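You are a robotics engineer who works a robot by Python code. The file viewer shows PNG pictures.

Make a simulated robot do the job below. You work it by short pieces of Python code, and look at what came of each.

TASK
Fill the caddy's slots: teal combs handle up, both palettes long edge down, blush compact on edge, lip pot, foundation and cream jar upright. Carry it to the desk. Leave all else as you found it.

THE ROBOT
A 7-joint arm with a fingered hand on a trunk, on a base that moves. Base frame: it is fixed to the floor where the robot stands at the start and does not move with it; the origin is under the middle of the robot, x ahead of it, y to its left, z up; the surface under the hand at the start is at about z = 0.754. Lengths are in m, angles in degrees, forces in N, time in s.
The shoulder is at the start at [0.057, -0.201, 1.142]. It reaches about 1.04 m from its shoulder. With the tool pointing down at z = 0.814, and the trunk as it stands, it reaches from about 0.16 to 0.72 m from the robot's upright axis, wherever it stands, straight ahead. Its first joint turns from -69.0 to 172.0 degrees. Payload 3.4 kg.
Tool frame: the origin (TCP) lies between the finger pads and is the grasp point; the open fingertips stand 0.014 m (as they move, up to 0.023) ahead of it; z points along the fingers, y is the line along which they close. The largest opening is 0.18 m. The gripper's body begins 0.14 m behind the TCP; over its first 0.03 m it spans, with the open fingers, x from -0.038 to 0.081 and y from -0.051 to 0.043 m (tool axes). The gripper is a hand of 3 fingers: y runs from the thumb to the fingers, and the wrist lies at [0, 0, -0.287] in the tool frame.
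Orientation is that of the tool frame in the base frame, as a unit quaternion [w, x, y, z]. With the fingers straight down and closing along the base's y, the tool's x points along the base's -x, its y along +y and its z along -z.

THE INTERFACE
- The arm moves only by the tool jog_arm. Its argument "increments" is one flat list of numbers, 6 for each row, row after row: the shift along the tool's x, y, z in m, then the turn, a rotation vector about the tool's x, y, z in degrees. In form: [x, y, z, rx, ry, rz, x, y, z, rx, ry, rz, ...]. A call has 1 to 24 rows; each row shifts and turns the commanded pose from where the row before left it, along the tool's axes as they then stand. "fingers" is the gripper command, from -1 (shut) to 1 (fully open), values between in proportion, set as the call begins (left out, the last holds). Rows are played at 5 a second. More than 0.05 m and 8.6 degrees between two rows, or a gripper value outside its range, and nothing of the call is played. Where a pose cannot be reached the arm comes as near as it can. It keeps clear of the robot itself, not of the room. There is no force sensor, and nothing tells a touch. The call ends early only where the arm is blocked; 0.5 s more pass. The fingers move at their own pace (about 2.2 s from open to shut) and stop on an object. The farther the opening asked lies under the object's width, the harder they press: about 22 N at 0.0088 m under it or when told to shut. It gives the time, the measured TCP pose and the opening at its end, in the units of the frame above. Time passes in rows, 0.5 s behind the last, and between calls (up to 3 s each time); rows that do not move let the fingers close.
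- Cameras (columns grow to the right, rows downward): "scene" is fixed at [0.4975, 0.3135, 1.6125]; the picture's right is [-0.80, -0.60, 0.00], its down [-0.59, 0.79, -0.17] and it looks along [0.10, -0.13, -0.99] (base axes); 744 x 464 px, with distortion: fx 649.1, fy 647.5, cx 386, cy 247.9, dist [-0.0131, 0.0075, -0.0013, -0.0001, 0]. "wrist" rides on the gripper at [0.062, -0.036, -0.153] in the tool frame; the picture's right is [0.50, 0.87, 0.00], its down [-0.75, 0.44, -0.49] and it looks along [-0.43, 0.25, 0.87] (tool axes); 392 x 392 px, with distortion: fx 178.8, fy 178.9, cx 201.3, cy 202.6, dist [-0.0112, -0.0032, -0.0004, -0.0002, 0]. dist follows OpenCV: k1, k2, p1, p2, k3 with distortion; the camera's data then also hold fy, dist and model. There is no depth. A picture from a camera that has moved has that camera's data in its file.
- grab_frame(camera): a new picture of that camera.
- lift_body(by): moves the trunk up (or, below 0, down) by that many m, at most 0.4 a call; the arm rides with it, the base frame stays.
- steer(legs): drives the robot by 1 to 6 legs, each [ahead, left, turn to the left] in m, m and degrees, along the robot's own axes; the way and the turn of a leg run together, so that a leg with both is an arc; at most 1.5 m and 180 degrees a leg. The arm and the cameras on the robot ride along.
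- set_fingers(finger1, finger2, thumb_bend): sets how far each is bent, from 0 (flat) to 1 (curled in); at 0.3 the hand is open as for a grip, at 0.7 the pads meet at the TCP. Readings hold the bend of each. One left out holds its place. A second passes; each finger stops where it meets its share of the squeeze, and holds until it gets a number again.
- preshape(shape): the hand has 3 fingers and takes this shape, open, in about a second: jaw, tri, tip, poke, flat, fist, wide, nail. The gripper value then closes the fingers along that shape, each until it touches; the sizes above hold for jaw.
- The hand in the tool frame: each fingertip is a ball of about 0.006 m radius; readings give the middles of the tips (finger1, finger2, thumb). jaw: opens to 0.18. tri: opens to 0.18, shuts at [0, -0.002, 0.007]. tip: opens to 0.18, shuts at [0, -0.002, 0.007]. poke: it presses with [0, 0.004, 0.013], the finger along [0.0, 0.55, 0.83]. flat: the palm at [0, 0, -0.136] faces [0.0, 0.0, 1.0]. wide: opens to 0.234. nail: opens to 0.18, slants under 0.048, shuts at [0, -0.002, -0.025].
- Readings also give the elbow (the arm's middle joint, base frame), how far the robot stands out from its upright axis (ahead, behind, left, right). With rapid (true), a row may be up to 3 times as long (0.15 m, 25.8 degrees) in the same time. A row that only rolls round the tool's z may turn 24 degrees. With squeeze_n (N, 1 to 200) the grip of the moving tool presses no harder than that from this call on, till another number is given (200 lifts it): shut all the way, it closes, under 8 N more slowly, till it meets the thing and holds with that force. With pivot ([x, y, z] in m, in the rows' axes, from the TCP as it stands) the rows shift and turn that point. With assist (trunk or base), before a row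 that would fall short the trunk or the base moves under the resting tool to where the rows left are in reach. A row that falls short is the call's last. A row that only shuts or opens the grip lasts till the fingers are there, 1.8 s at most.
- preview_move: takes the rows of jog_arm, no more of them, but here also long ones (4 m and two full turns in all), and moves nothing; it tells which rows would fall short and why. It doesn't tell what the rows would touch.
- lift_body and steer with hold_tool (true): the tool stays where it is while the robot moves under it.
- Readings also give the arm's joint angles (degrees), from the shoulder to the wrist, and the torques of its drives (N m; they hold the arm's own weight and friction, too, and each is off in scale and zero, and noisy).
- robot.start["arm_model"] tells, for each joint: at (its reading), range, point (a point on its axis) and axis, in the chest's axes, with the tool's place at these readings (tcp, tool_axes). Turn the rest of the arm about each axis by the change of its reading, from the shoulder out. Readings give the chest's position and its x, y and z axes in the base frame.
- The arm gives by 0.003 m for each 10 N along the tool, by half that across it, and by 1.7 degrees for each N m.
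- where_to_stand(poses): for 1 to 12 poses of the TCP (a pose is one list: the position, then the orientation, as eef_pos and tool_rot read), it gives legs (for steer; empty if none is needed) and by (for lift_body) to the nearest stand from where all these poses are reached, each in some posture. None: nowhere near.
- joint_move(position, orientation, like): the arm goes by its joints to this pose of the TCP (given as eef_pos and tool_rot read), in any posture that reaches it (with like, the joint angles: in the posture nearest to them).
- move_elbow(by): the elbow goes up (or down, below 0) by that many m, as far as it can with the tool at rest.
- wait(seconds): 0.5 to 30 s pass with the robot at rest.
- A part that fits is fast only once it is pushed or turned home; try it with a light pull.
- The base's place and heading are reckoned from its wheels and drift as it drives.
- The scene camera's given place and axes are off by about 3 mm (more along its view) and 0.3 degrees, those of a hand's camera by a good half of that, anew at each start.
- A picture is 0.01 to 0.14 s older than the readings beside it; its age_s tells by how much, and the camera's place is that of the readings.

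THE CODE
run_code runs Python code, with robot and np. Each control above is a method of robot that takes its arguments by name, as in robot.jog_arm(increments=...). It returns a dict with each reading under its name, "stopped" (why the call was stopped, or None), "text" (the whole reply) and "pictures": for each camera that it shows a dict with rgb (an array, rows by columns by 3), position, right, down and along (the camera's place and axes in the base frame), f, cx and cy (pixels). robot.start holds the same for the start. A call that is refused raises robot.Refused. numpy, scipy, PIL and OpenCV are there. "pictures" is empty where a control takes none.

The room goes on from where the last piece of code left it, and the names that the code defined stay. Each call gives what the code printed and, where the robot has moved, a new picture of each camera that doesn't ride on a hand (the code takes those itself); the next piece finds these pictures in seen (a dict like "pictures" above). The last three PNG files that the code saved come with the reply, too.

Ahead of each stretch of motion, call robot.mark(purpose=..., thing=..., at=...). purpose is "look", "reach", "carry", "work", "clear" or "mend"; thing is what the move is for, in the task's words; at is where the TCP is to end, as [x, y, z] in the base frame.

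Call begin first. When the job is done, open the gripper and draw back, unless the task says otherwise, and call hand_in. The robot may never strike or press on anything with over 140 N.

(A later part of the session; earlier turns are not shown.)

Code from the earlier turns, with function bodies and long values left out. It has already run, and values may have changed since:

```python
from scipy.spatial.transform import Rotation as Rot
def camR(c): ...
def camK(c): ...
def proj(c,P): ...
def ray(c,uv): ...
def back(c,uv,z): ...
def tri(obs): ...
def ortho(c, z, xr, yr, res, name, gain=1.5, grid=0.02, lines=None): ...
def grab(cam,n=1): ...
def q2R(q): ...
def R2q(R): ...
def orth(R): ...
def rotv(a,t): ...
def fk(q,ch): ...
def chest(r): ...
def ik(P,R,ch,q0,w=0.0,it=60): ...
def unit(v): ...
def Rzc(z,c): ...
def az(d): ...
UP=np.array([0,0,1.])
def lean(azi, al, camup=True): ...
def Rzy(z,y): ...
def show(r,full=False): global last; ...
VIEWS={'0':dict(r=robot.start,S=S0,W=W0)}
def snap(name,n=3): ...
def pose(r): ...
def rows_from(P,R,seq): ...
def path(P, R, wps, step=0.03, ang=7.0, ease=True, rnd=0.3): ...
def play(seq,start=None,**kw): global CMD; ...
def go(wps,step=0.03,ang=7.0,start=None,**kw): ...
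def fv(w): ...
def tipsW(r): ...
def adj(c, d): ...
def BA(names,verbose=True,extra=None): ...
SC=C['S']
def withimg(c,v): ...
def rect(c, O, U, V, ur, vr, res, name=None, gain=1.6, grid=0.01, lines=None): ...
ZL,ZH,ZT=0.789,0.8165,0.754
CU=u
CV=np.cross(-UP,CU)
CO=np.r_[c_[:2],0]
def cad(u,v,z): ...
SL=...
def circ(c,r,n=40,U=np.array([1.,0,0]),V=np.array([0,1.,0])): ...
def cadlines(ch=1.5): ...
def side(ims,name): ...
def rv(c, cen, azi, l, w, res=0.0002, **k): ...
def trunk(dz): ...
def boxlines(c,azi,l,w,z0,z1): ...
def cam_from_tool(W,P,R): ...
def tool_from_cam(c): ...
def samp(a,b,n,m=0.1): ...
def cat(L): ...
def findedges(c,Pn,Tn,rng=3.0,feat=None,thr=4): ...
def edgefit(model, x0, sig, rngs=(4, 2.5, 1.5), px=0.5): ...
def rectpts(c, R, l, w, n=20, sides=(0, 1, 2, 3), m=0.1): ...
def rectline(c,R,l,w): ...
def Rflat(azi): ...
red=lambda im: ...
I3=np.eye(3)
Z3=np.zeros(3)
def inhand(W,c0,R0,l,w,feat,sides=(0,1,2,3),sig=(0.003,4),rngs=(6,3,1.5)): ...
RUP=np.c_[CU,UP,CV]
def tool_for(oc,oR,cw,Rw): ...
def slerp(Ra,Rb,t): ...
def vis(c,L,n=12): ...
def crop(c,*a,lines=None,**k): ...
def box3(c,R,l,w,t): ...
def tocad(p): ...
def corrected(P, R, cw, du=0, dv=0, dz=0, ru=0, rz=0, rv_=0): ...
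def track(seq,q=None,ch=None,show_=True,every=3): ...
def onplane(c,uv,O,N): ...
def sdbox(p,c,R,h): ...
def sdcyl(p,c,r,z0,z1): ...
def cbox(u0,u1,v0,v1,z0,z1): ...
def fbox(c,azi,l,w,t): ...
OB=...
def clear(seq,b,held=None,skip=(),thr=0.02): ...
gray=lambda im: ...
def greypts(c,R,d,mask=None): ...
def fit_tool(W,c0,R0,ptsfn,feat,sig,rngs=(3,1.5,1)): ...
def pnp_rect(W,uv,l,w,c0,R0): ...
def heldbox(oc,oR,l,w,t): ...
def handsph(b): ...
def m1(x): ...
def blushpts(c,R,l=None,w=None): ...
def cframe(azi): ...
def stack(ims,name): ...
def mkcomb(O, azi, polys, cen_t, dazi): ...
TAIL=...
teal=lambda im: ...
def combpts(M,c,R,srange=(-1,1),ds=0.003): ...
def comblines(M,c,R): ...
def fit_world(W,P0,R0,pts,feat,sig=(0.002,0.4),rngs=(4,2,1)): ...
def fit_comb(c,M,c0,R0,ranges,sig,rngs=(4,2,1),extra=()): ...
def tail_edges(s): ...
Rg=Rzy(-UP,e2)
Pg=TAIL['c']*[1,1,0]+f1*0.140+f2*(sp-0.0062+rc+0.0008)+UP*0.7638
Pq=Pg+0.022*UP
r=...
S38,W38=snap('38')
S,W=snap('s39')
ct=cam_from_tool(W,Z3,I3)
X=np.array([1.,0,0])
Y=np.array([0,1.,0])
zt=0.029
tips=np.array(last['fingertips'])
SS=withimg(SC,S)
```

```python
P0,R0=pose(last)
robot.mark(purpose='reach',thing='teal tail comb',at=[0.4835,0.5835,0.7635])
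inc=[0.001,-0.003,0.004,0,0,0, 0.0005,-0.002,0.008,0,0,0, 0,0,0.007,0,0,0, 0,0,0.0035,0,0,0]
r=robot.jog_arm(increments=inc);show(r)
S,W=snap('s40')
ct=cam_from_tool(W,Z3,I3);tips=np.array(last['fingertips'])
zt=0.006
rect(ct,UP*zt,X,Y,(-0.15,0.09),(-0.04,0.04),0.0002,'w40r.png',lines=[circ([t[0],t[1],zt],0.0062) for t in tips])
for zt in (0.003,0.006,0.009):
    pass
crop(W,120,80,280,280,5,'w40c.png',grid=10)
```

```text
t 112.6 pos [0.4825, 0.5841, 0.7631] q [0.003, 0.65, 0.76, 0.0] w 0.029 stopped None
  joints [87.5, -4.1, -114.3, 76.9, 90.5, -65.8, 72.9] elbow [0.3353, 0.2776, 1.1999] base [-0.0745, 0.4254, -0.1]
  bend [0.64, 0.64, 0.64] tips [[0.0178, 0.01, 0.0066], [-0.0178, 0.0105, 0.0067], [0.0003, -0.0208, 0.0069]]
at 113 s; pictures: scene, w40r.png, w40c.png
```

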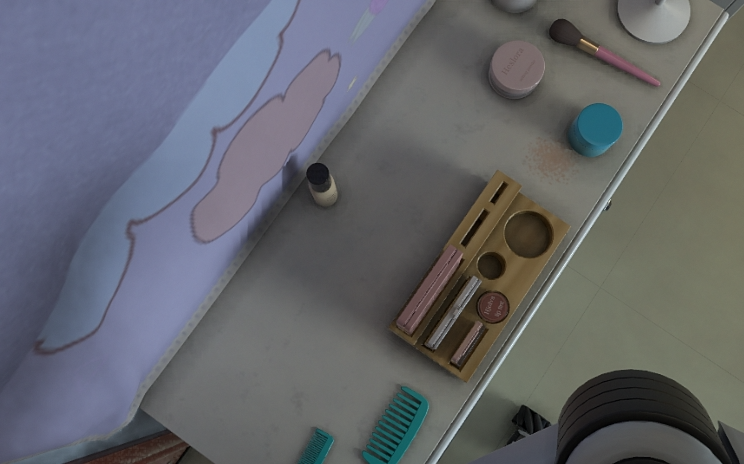

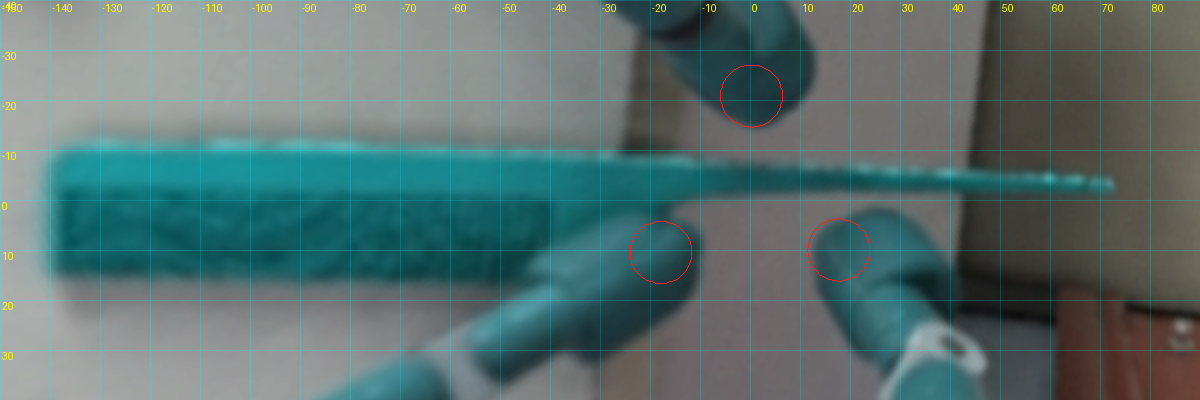

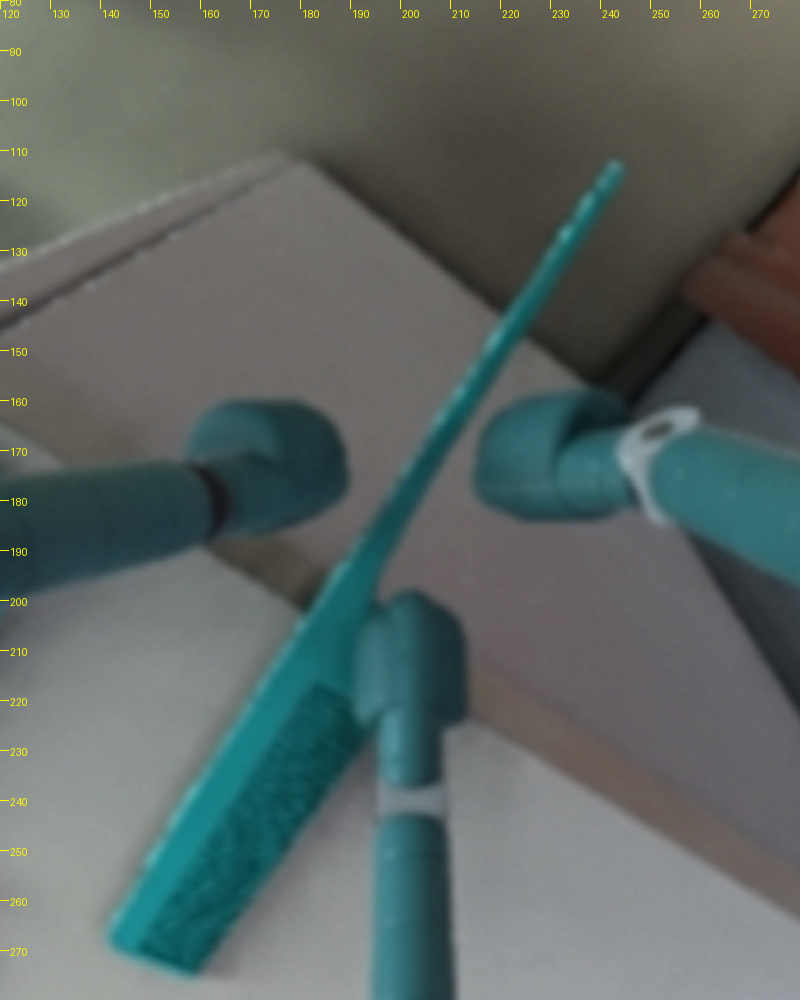

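```python
r=robot.jog_arm(increments=[0]*6,fingers=-1,squeeze_n=7);show(r)
S,W=snap('s41')
ct=cam_from_tool(W,Z3,I3);tips=np.array(last['fingertips'])
zt=0.005
rect(ct,UP*zt,X,Y,(-0.15,0.09),(-0.04,0.04),0.0002,'w41r.png',lines=[circ([t[0],t[1],zt],0.0062) for t in tips])
crop(W,120,80,280,280,5,'w41c.png',grid=10)
```

```text
t 114.1 pos [0.4826, 0.5844, 0.763] q [0.003, 0.65, 0.76, 0.0] w 0.0057 stopped None
  joints [87.5, -4.1, -114.3, 76.9, 90.5, -65.8, 72.9] elbow [0.3353, 0.2776, 1.1999] base [-0.0745, 0.4254, -0.1]
  bend [0.7, 0.69, 0.68] tips [[0.0049, 0.0046, 0.0072], [-0.0056, 0.006, 0.0075], [-0.0002, -0.0097, 0.0074]]
at 114 s; pictures: scene, w41r.png, w41c.png
```

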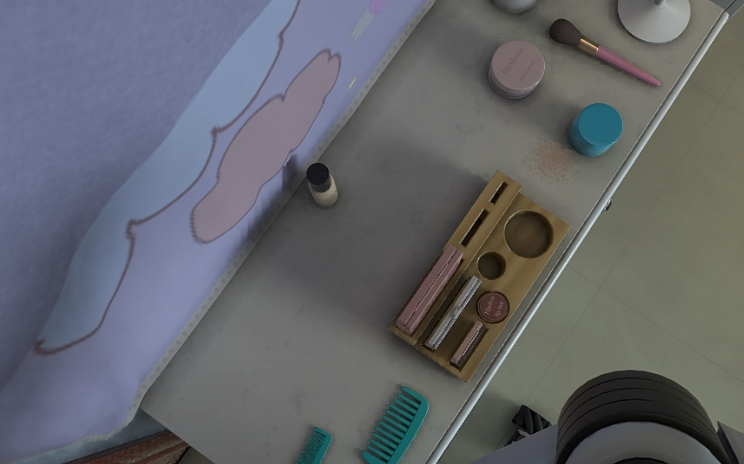

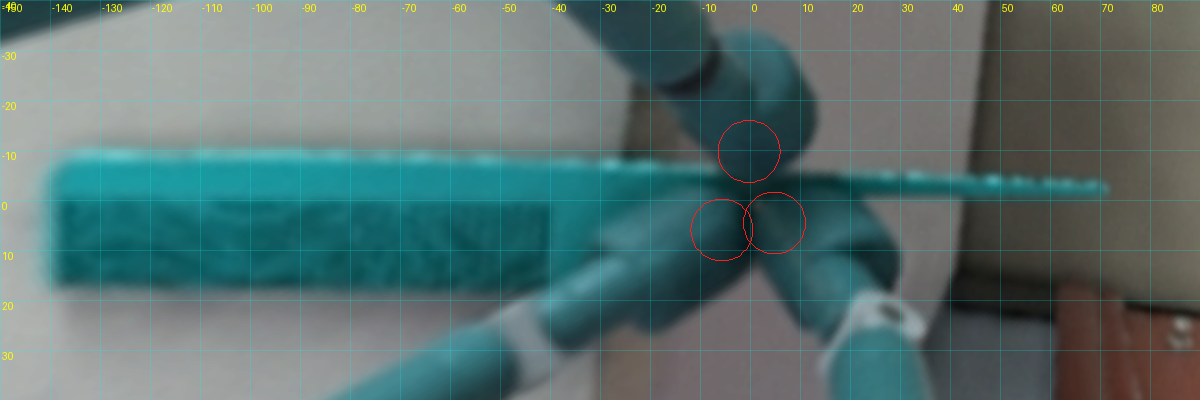

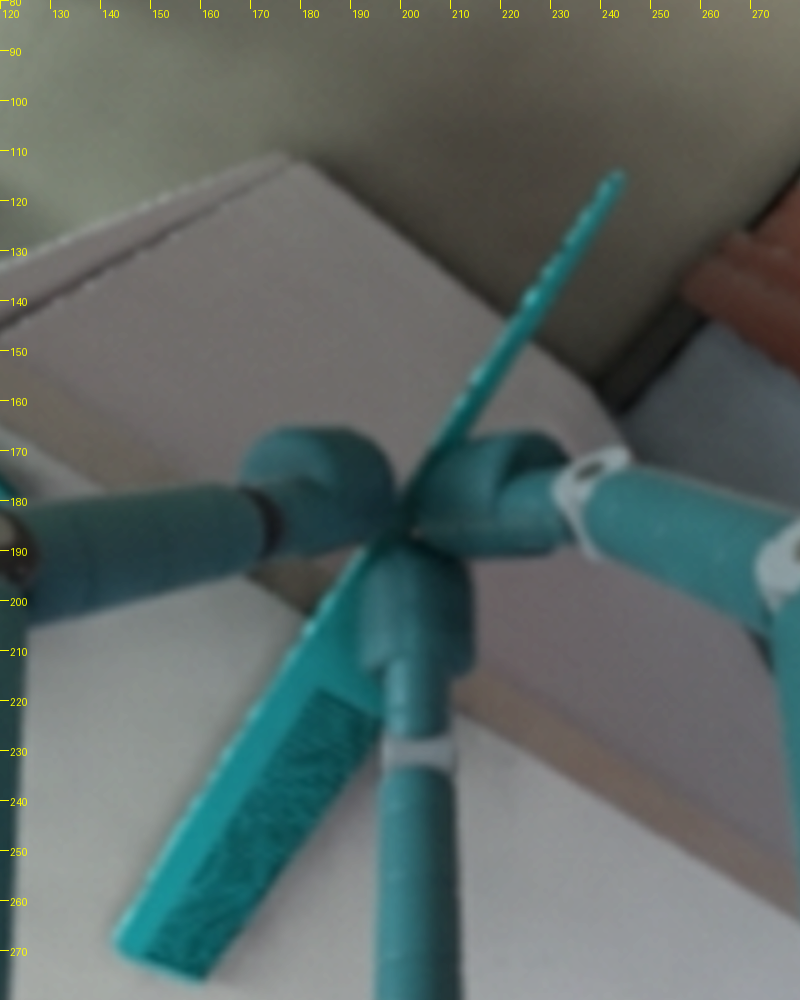

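```python
robot.mark(purpose='carry',thing='teal tail comb',at=[0.49,0.54,0.80])
inc=[0,0,-0.003,0,0,0, 0,0,-0.006,0,0,0, -0.005,0,-0.008,0,0,0, -0.015,0,-0.006,0,0,0, -0.02,0,-0.004,0,0,0, -0.01,0,-0.002,0,0,0]
r=robot.jog_arm(increments=inc);show(r)
S,W=snap('s42')
ct=cam_from_tool(W,Z3,I3);tips=np.array(last['fingertips'])
zt=0.005
rect(ct,UP*zt,X,Y,(-0.15,0.09),(-0.04,0.04),0.0002,'w42r.png',lines=[circ([t[0],t[1],zt],0.0062) for t in tips])
crop(W,120,80,280,280,5,'w42c.png',grid=10)
```

```text
t 115.9 pos [0.4906, 0.5343, 0.7915] q [0.002, 0.65, 0.76, 0.001] w 0.0064 stopped None
  joints [92.2, 3.2, -114.7, 85.2, 91.9, -65.6, 72.6] elbow [0.3391, 0.2328, 1.2299] base [-0.0745, 0.4254, -0.1]
  bend [0.7, 0.7, 0.68] tips [[0.0047, 0.0042, 0.0062], [-0.0061, 0.0041, 0.0059], [0.0, -0.0116, 0.0067]]
at 116 s; pictures: scene, w42r.png, w42c.png
```

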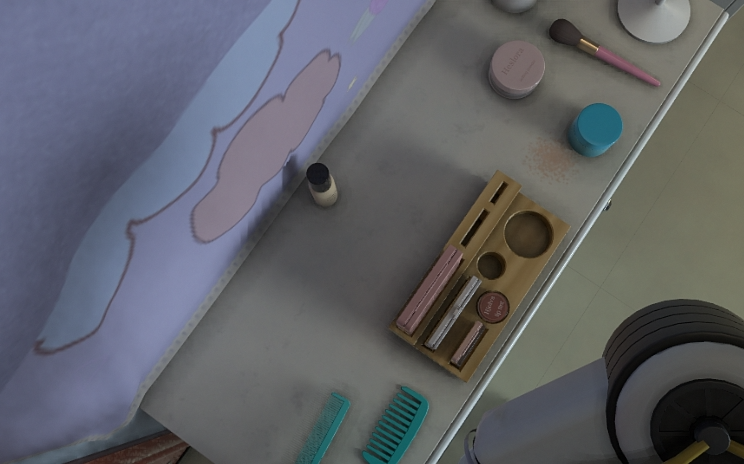

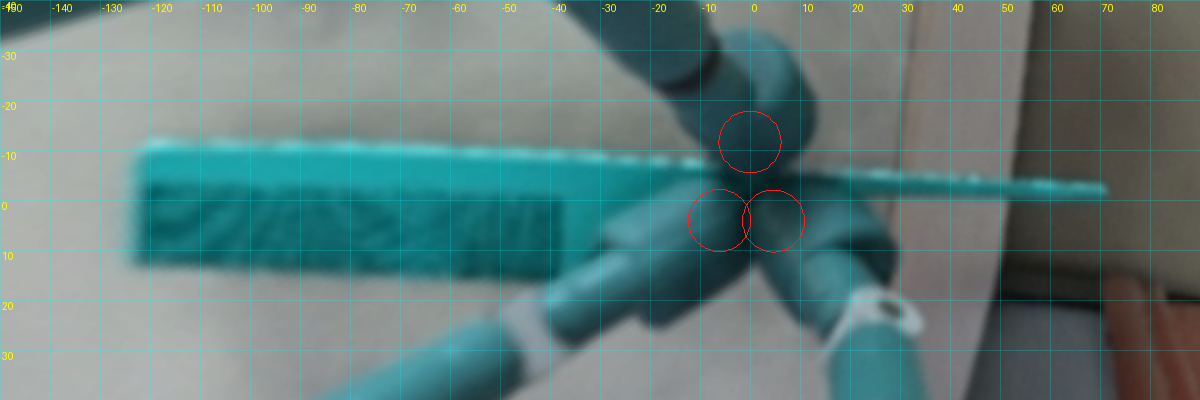

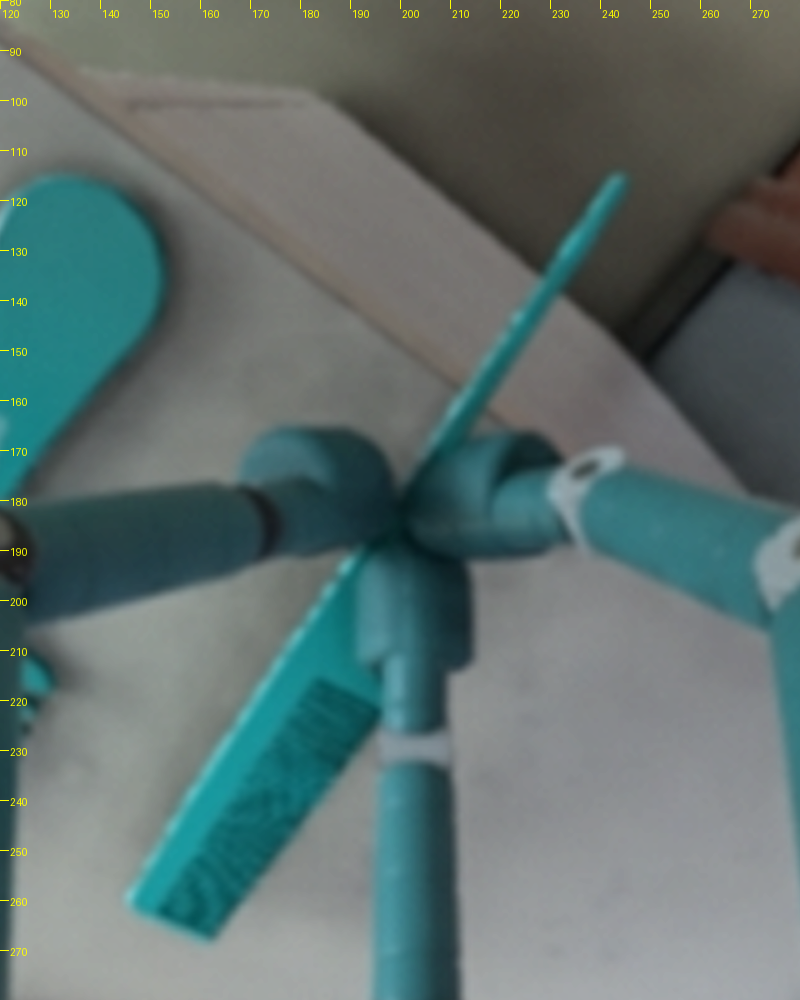

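```python
S41,W41=VIEWS['s41']['S'],VIEWS['s41']['W']
# comb in tool frame while it lay flat (s41)
ct41=cam_from_tool(W41,Z3,I3)
Rc=np.c_[[0,1,0],[1,0,0],[0,0,-1]].astype(float)
Rc=Rot.from_euler('z',0.8,degrees=True).as_matrix()@Rc
c0=np.array([-0.141,0.0045,0.005])
rg=[(-0.01,0.104),(0.165,0.215)]
c1,R1=fit_comb(ct41,TAIL,c0,Rc,rg,[0.003,0.003,0.001,0.2,0.2,2])
print(c1,R1)
ct=cam_from_tool(W,Z3,I3)
piv=np.array([0,-0.003,0.0065]);D=Rot.from_euler('y',5.7,degrees=True).as_matrix()
c2=piv+D@(c1-piv);R2=D@R1;print(c2)
c3,R3=fit_comb(ct,TAIL,c2,R2,rg,[0.003,0.003,0.003,5,3,2])
print(c3,R3, np.degrees(Rot.from_matrix(R3@R1.T).as_rotvec()))
side([crop(ct41,130,100,260,280,5,None,grid=None,lines=comblines(TAIL,c1,R1)),crop(ct,130,100,260,280,5,None,grid=None,lines=comblines(TAIL,c3,R3))],'f42.png')
P,R=pose(last)
crop(withimg(SC,S),280,380,440,464,7,'s42c.png',lines=comblines(TAIL,P+R@c3,R@R3))
```

```text
fit: n 106 median px 0.19
 comb shift mm [-2.  -0.2  1.9] rot [-0.01 -0.02 -0.03]
[-0.143   0.0043  0.0069] [[-0.0134  0.9999  0.0003]
 [ 0.9999  0.0134 -0.0001]
 [-0.0001  0.0003 -1.    ]]
[-0.1423  0.0043  0.0211]
fit: n 106 median px 0.19
 comb shift mm [-2.2  0.2  1.6] rot [-3.23 -0.43  0.19]
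[-0.1445  0.0045  0.0227] [[-0.0165  0.9957 -0.0915]
 [ 0.9983  0.0113 -0.0565]
 [-0.0553 -0.0923 -0.9942]] [-3.2383  5.2732  0.0291]
at 116 s; pictures: f42.png, s42c.png
```

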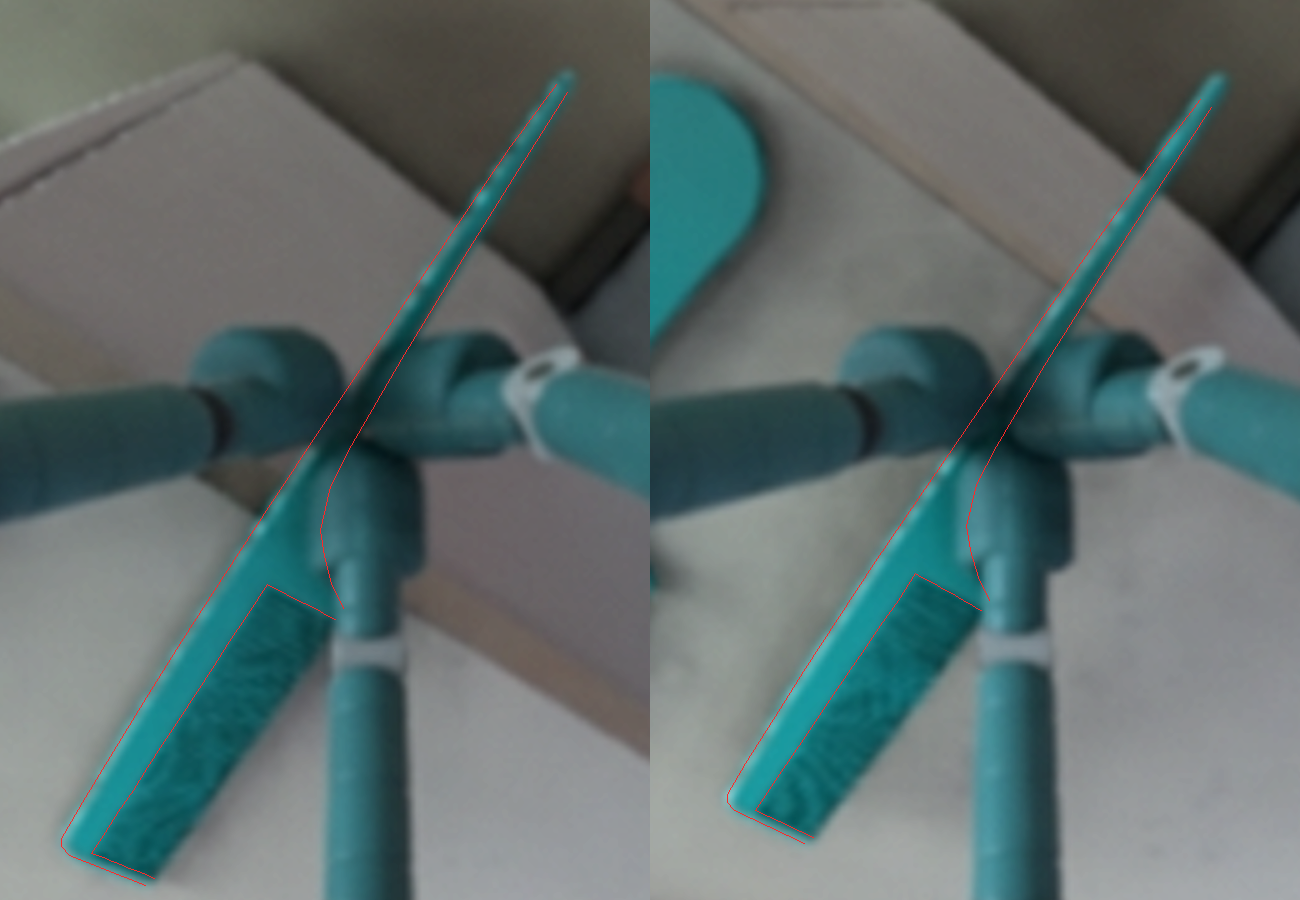

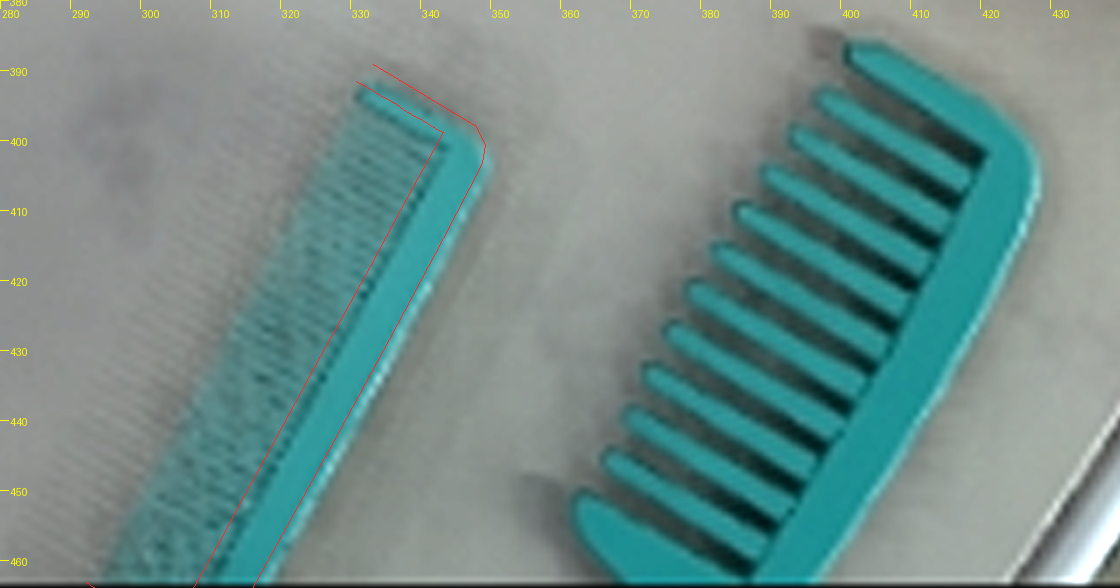

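```python
oc=c3+np.array([0.0015,0,0])-R3[:,2]*0.0016; oR=R3.copy()   # mid-plane, head end
# ignore the uncertain roll
oR=Rot.from_rotvec(np.radians(2.0)*oR[:,1]).as_matrix()@oR
print(oR)
u,v,l,w,zs,dep=SL['tail'];print(SL['tail'])
cw=cad(u+0.5,v,ZH+0.016)
Ph,Rh=tool_for(oc,oR,cw,RUP);print(Ph,R2q(Rh),Rh)
P,R=pose(last)
print(np.degrees(Rot.from_matrix(Rh@R.T).as_rotvec()))
wps=[(P+np.array([0,-0.06,0.10]),slerp(R,Rh,0.12)),(np.array([0.50,0.28,1.0]),slerp(R,Rh,0.55)),(Ph+np.array([0,0.03,0.035]),slerp(R,Rh,0.95)),(Ph,Rh)]
seq=path(P,R,wps,step=0.04,ang=7.5);print(len(seq))
held=np.array([oc+oR@np.array([a,s,0]) for a in(-0.014,0.014) for s in(0,0.05,0.1)]+[oc+oR@np.array([-0.008,0.212,0])])
clear(seq,[0.7]*3,held,thr=0.05)
print(robot.preview_move(increments=rows_from(P,R,seq)[:144])['text'])
Pf=Ph-UP*0.07
clear([(Pf,Rh)],[0.64]*3,thr=0.06)
for p_,r_ in seq: print(p_.round(3),(p_+r_@oc).round(3))
```

```text
[[-0.0133  0.9957 -0.092 ]
 [ 0.9997  0.0113 -0.0217]
 [-0.0205 -0.0923 -0.9955]]
(217.8, 17.5, 30.5, 6.5, 0.8165, 0.054)
[0.499  0.0761 0.9769] [np.float64(-0.014635750172068963), np.float64(0.7386181347819941), np.float64(0.024456391228009088), np.float64(0.6735212919545837)] [[ 0.0915  0.0558  0.9942]
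 [ 0.0164 -0.9984  0.0546]
 [ 0.9957  0.0113 -0.0923]]
[ 72.4652 -59.0262 -75.4104]
19
clear: {'table': (np.float64(32.1), 0, 'held'), 'hi': (np.float64(16.0), 18, 'held'), 'low': (np.float64(47.9), 18, 'held'), 'pink': (np.float64(14.4), 5, 'held'), 'greyin': (np.float64(45.1), 4, 'held')}
every row is in reach
fingertips at the last pose, as now bent (base frame): [[0.508, 0.072, 0.981], [0.507, 0.072, 0.97], [0.508, 0.087, 0.975]]
clear: {'hi': (np.float64(49.2), 0, 'dist1')}
[0.491 0.523 0.814] [0.514 0.383 0.787]
[0.491 0.504 0.851] [0.508 0.364 0.817]
[0.491 0.484 0.881] [0.502 0.345 0.841]
[0.491 0.461 0.904] [0.495 0.324 0.855]
[0.492 0.436 0.925] [0.489 0.303 0.866]
[0.493 0.409 0.945] [0.484 0.282 0.876]
[0.495 0.381 0.963] [0.481 0.26  0.883]
[0.497 0.352 0.978] [0.479 0.239 0.888]
[0.499 0.323 0.99 ] [0.478 0.22  0.891]
[0.5   0.295 0.997] [0.477 0.201 0.89 ]
[0.5   0.268 1.001] [0.477 0.185 0.885]
[0.5   0.242 1.004] [0.478 0.169 0.881]
[0.5   0.215 1.007] [0.481 0.154 0.877]
[0.499 0.189 1.009] [0.484 0.139 0.874]
[0.499 0.163 1.01 ] [0.489 0.124 0.871]
[0.499 0.137 1.011] [0.495 0.11  0.869]
[0.499 0.111 1.012] [0.502 0.095 0.868]
[0.499 0.086 0.992] [0.508 0.078 0.848]
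[0.499 0.076 0.977] [0.51  0.071 0.832]
at 116 s; pictures: scene
```

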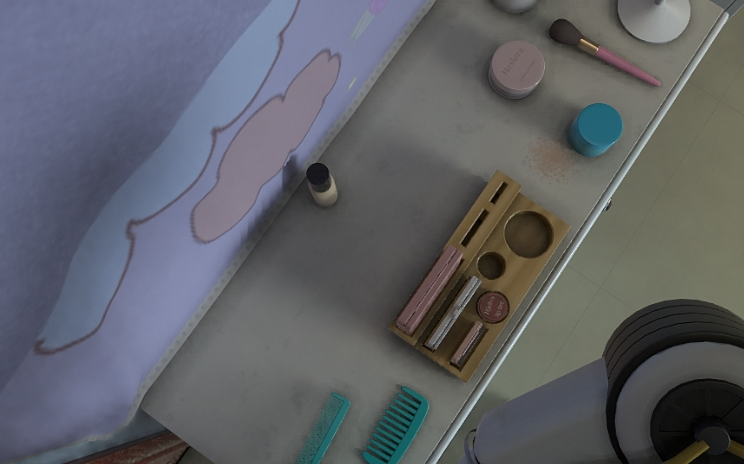

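```python
wps=[(P+np.array([0,-0.05,0.12]),slerp(R,Rh,0.15)),(np.array([0.50,0.32,1.02]),slerp(R,Rh,0.55)),(np.array([0.499,0.16,1.028]),slerp(R,Rh,0.88)),(Ph+np.array([0,0.012,0.03]),slerp(R,Rh,1.0)),(Ph,Rh)]
seq=path(P,R,wps,step=0.04,ang=7.5);print(len(seq))
clear(seq,[0.7]*3,held,thr=0.05)
rows=np.array(rows_from(P,R,seq)).reshape(-1,6);print(np.linalg.norm(rows[:,:3],axis=1).max(),np.linalg.norm(rows[:,3:],axis=1).max())
t=robot.preview_move(increments=rows_from(P,R,seq)[:144])['text'];print(t)
if 'every row is in reach' in t:
    robot.mark(purpose='carry',thing='teal tail comb',at=[float(x) for x in (Ph-UP*0.07).round(3)])
    r=play(seq,start=(P,R))
    S,W=snap('s43')
    crop(W,100,60,300,320,4,'w43c.png',grid=10)
    crop(withimg(SC,S),440,140,600,280,6,'s43c.png',grid=10)
```

```text
19
clear: {'table': (np.float64(34.0), 0, 'held'), 'hi': (np.float64(16.0), 18, 'held'), 'low': (np.float64(47.9), 18, 'held'), 'pink': (np.float64(23.4), 14, 'held')}
0.042647380845721346 7.361737856967809
every row is in reach
fingertips at the last pose, as now bent (base frame): [[0.508, 0.072, 0.981], [0.506, 0.072, 0.97], [0.507, 0.087, 0.975]]
t 121.2 pos [0.5011, 0.076, 0.9751] q [-0.017, 0.738, 0.023, 0.674] w 0.0059 stopped None
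  joints [-20.7, 40.1, -1.6, 122.3, -32.2, -19.2, 157.6] elbow [-0.1323, -0.0231, 0.9579] base [-0.0746, 0.4254, -0.1]
  bend [0.7, 0.7, 0.68] tips [[0.0039, 0.0038, 0.0056], [-0.0048, 0.003, 0.0067], [0.0003, -0.0093, 0.0071]]
  err mm [ 2.1 -0.1 -1.8] deg [ 0.31 -0.08  0.06] rows 19
at 121 s; pictures: scene, w43c.png, s43c.png
```

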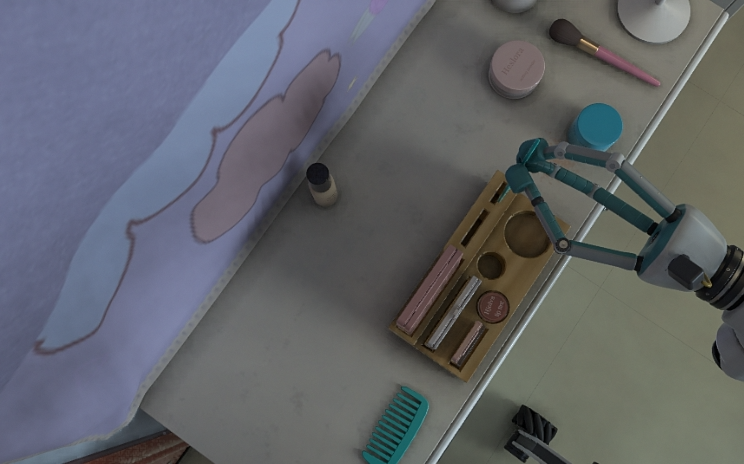

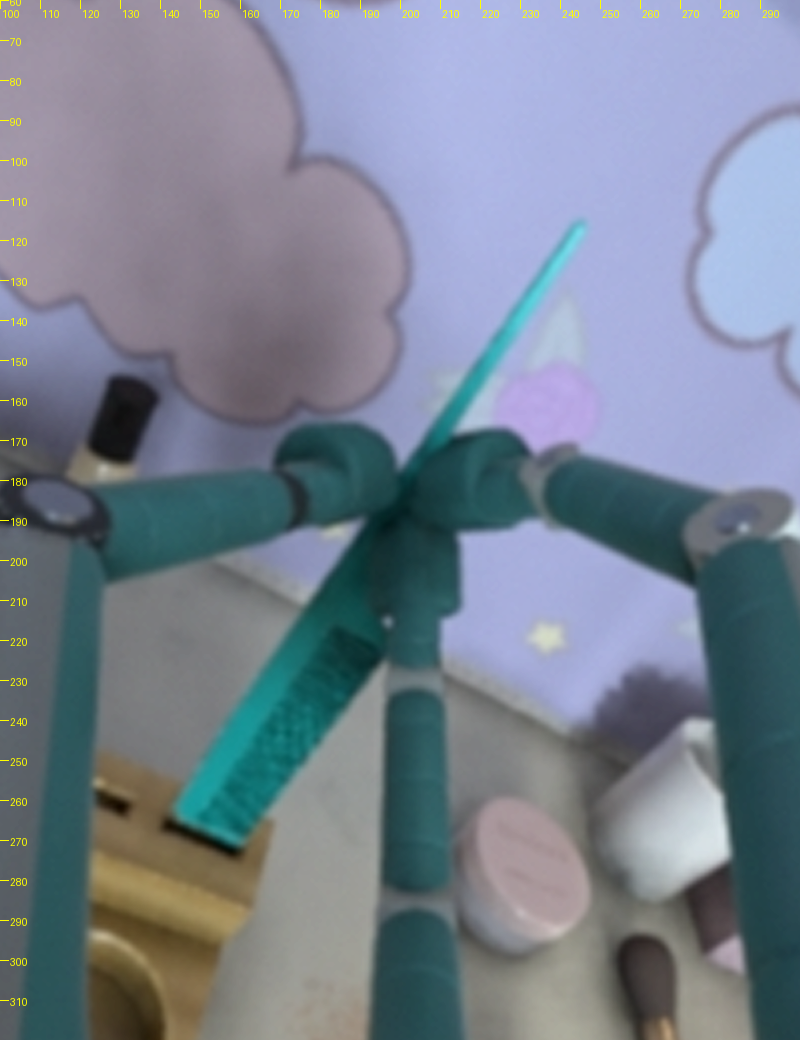

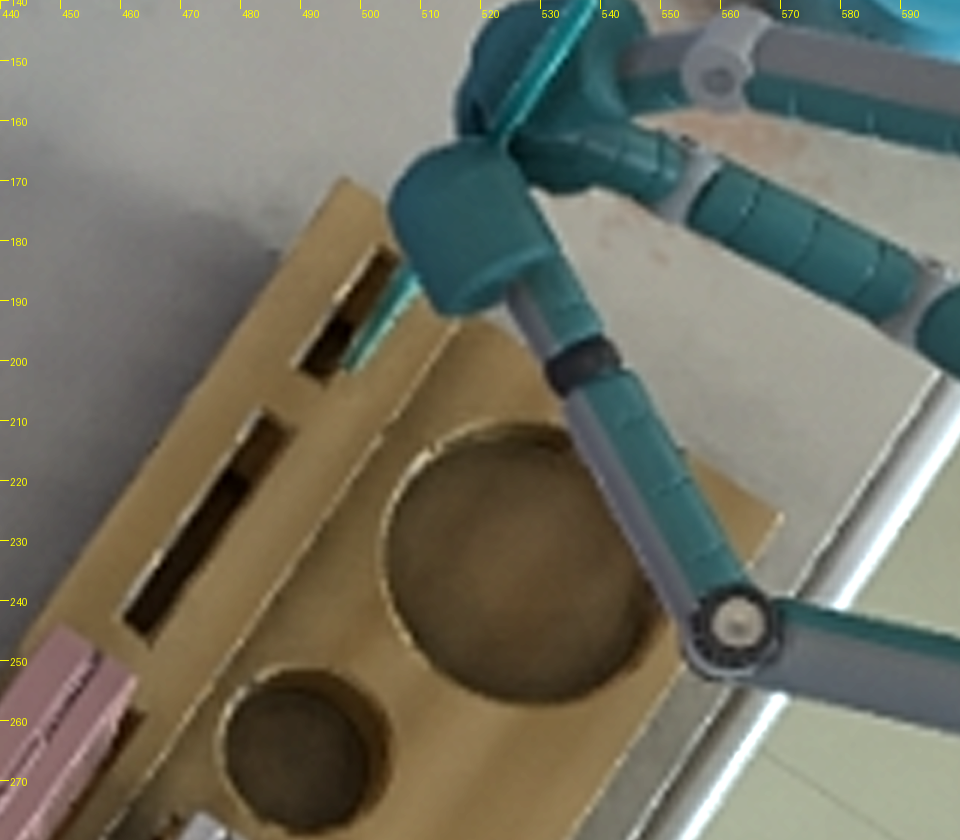

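```python
SS=withimg(SC,S)
P,R=pose(last)
Pw,Rw=tool_from_cam(W);print(P,Pw)
Wc=cam_from_tool(W,P,R)
a=rect(SS,CO+ZH*UP,CU,CV,(0.12,0.30),(-0.01,0.06),0.00015,None,lines=cadlines())
b=rect(Wc,CO+ZH*UP,CU,CV,(0.12,0.30),(-0.03,0.06),0.00015,None,lines=cadlines())
stack([a,b],'r43.png')
ct=cam_from_tool(W,Z3,I3)
piv=np.array([0,-0.003,0.0065]);D=Rot.from_euler('y',2.5,degrees=True).as_matrix()
c4,R4=fit_comb(ct,TAIL,piv+D@(c1-piv),D@R1,rg,[0.002,0.002,0.002,5,3,2])
print(c4,R4, np.degrees(Rot.from_matrix(R4@R1.T).as_rotvec()))
print(tocad(P+R@c4),(R@R4).T@RUP)
side([crop(Wc,100,100,260,320,5,None,grid=None,lines=comblines(TAIL,P+R@c4,R@R4)+cadlines()),crop(SS,470,100,580,230,7,None,grid=None,lines=comblines(TAIL,P+R@c4,R@R4))],'f43.png')
```

```text
[0.5011 0.076  0.9751] [0.5003 0.0751 0.9769]
fit: n 107 median px 0.2
 comb shift mm [-3.7 -1.   4.2] rot [-17.68  -1.9    1.67]
[-0.1465  0.0033  0.0174] [[-0.037   0.9993 -0.0063]
 [ 0.952   0.0333 -0.3044]
 [-0.304  -0.0172 -0.9525]] [-17.7106   0.5843   1.2808]
[216.6359  22.4223   0.8276] [[ 0.9587 -0.0036  0.2844]
 [ 0.0257  0.9969 -0.074 ]
 [-0.2832  0.0783  0.9559]]
at 121 s; pictures: r43.png, f43.png
```

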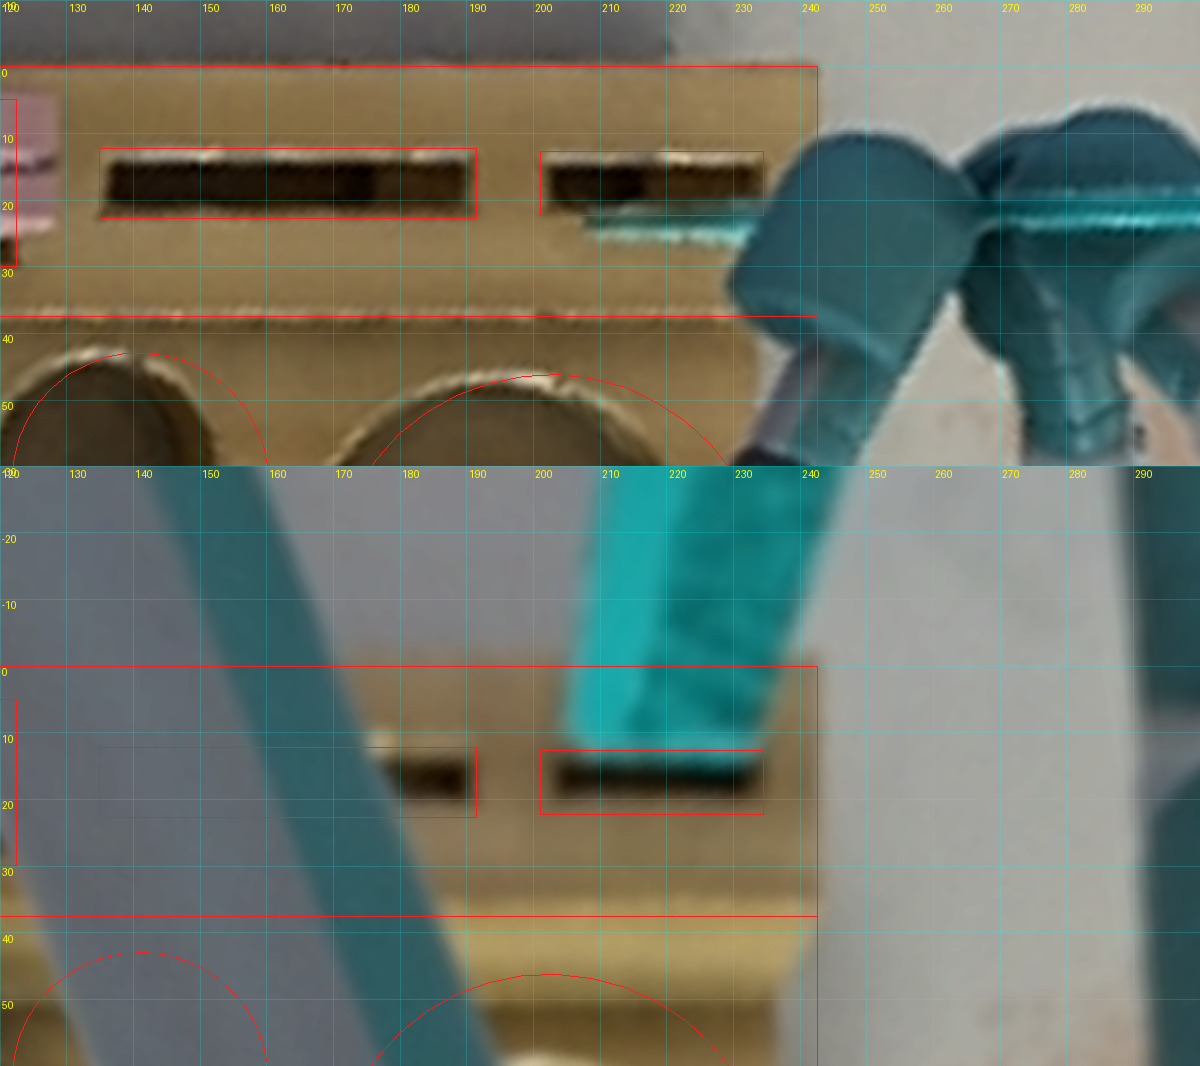

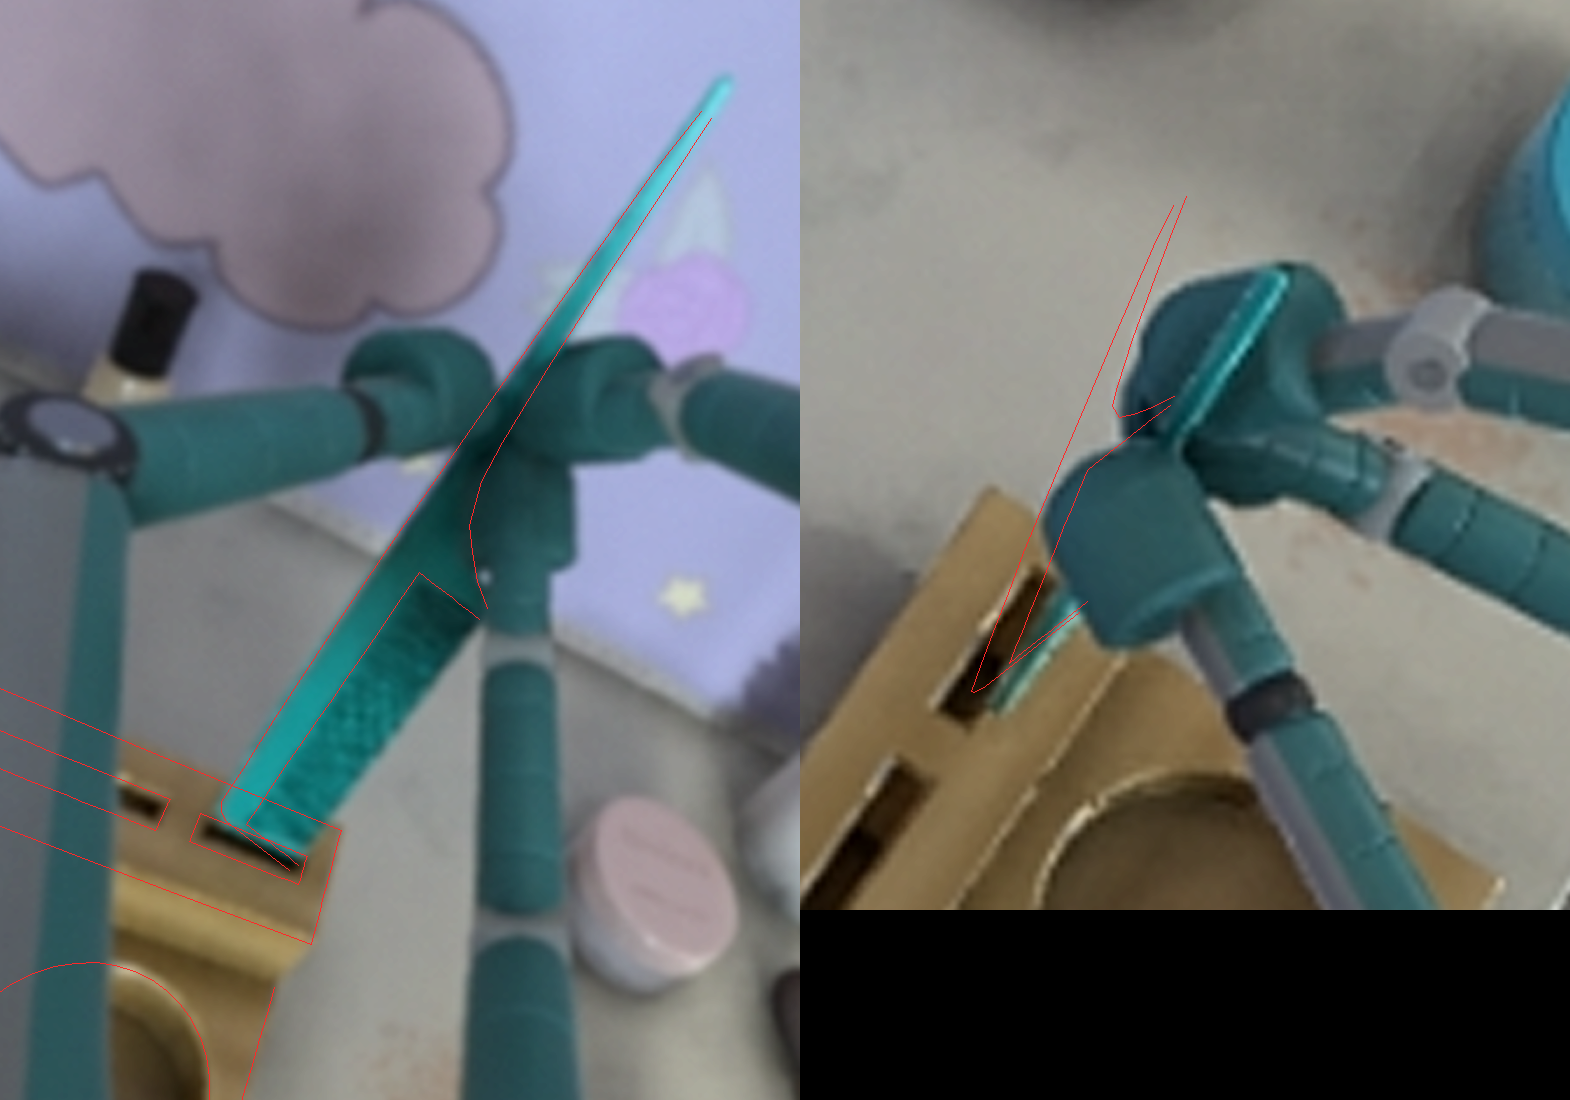

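```python
c5,R5=fit_comb(Wc,TAIL,cad(216,24.3,0.8325),RUP,rg,[0.0004,0.004,0.004,3,0.2,1.0])
print(tocad(c5),np.degrees(Rot.from_matrix(R5@RUP.T).as_rotvec())@np.c_[CU,UP,CV])
for nm,px,z in [('tip',(538.6,139.3),0.8325+0.213)]:
    print(nm,tocad(back(SS,px,z)))
side([crop(Wc,100,100,260,320,5,None,grid=None,lines=comblines(TAIL,c5,R5)+cadlines()),crop(SS,470,100,580,230,7,None,grid=None,lines=comblines(TAIL,c5,R5))],'f43.png')
```

```text
fit: n 103 median px 0.25
 comb shift mm [ 0.4 -0.4 -1.3] rot [ 0.91  1.93 -0.22]
[216.3805  23.9078   0.8312] [-1.8968 -0.2201 -0.9785]
tip [209.9166  20.6598   1.0455]
at 121 s; pictures: f43.png
```

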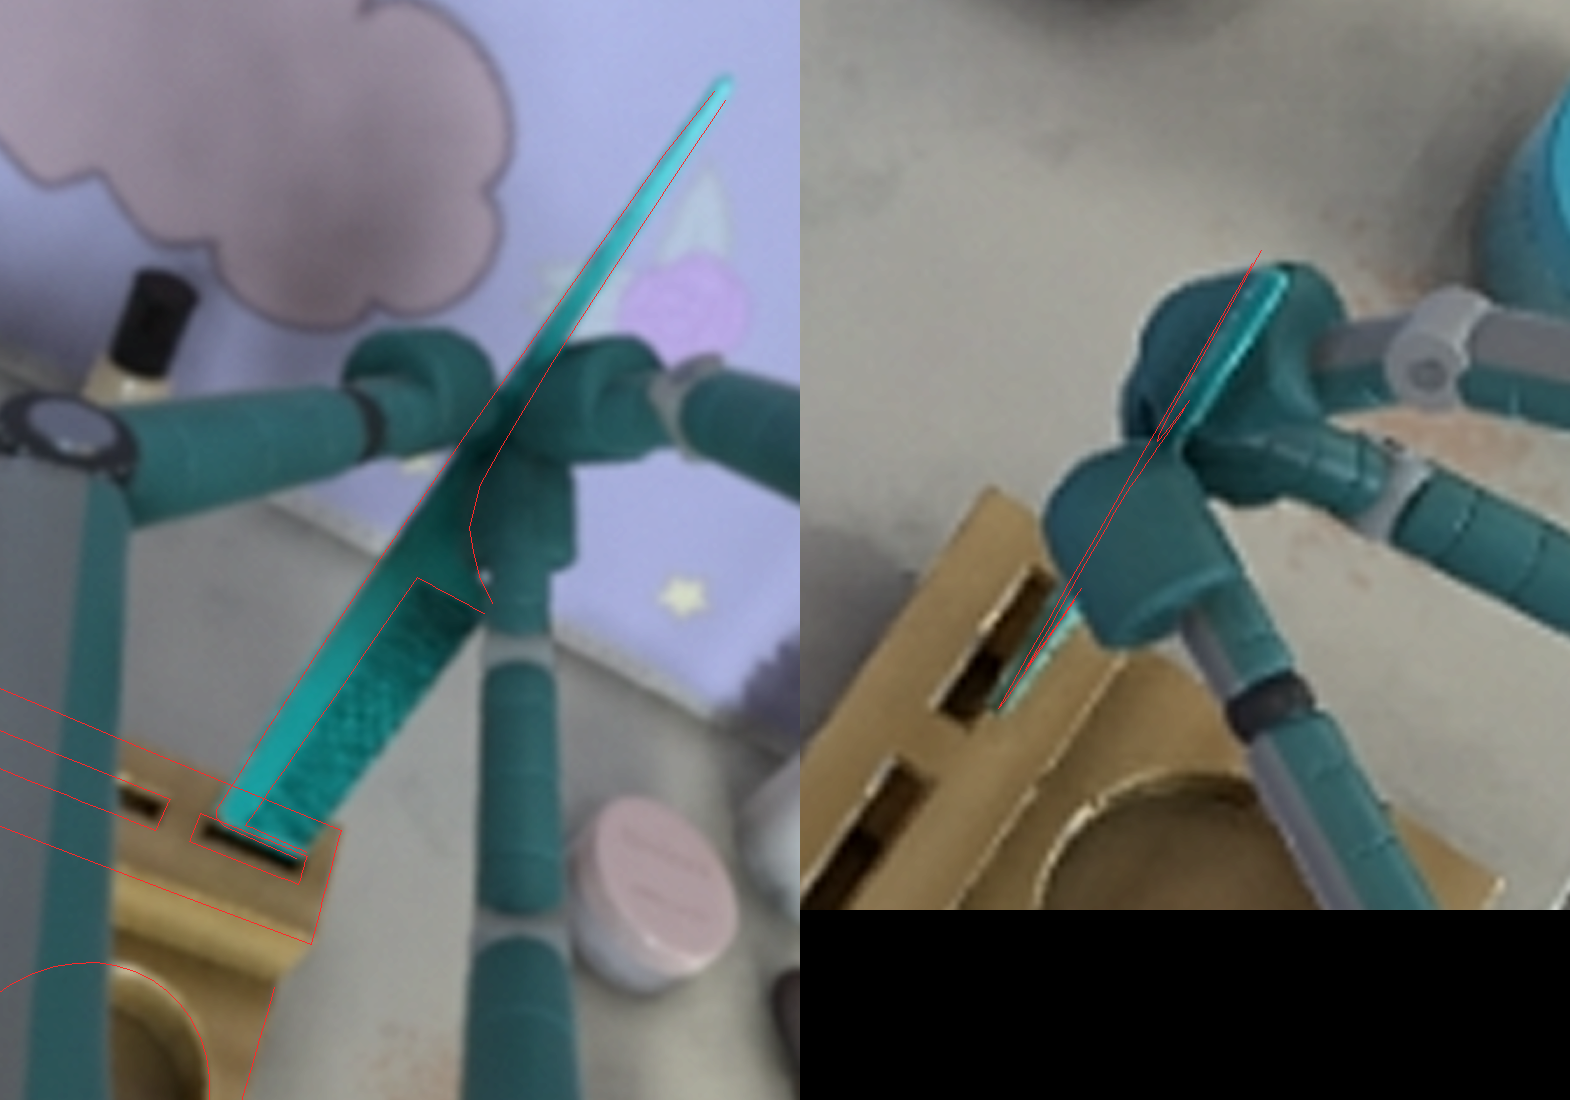

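```python
cw=cad(216.2,23.5,0.832)
P1,R1_=corrected(P,R,cw,du=1.5,dv=-5.9,dz=-13,ru=0.6,rv_=0.5)
Pm,_=corrected(P,R,cw,du=1.2,dv=-4.8,dz=-5,ru=0.6,rv_=0.5)
r=play([(Pm,R1_),(P1,R1_)],start=(P,R))
S,W=snap('s44');SS=withimg(SC,S);P,R=pose(last);Wc=cam_from_tool(W,P,R)
a=rect(SS,CO+ZH*UP,CU,CV,(0.16,0.30),(-0.01,0.05),0.00012,None,lines=cadlines())
b=rect(Wc,CO+ZH*UP,CU,CV,(0.16,0.30),(-0.02,0.05),0.00012,None,lines=cadlines())
stack([a,b],'r44.png')
```

```text
t 122.1 pos [0.5066, 0.0746, 0.9631] q [-0.012, 0.736, 0.026, 0.676] w 0.0059 stopped None
  joints [-19.6, 36.4, -1.4, 120.2, -31.3, -16.8, 153.2] elbow [-0.1332, -0.0055, 0.9438] base [-0.0745, 0.4254, -0.1]
  bend [0.7, 0.7, 0.68] tips [[0.0039, 0.0038, 0.0056], [-0.0048, 0.003, 0.0067], [0.0003, -0.0093, 0.0071]]
  err mm [ 1.1 -1.3  1.1] deg [-0.17  0.27 -0.13] rows 2
at 122 s; pictures: scene, r44.png
```

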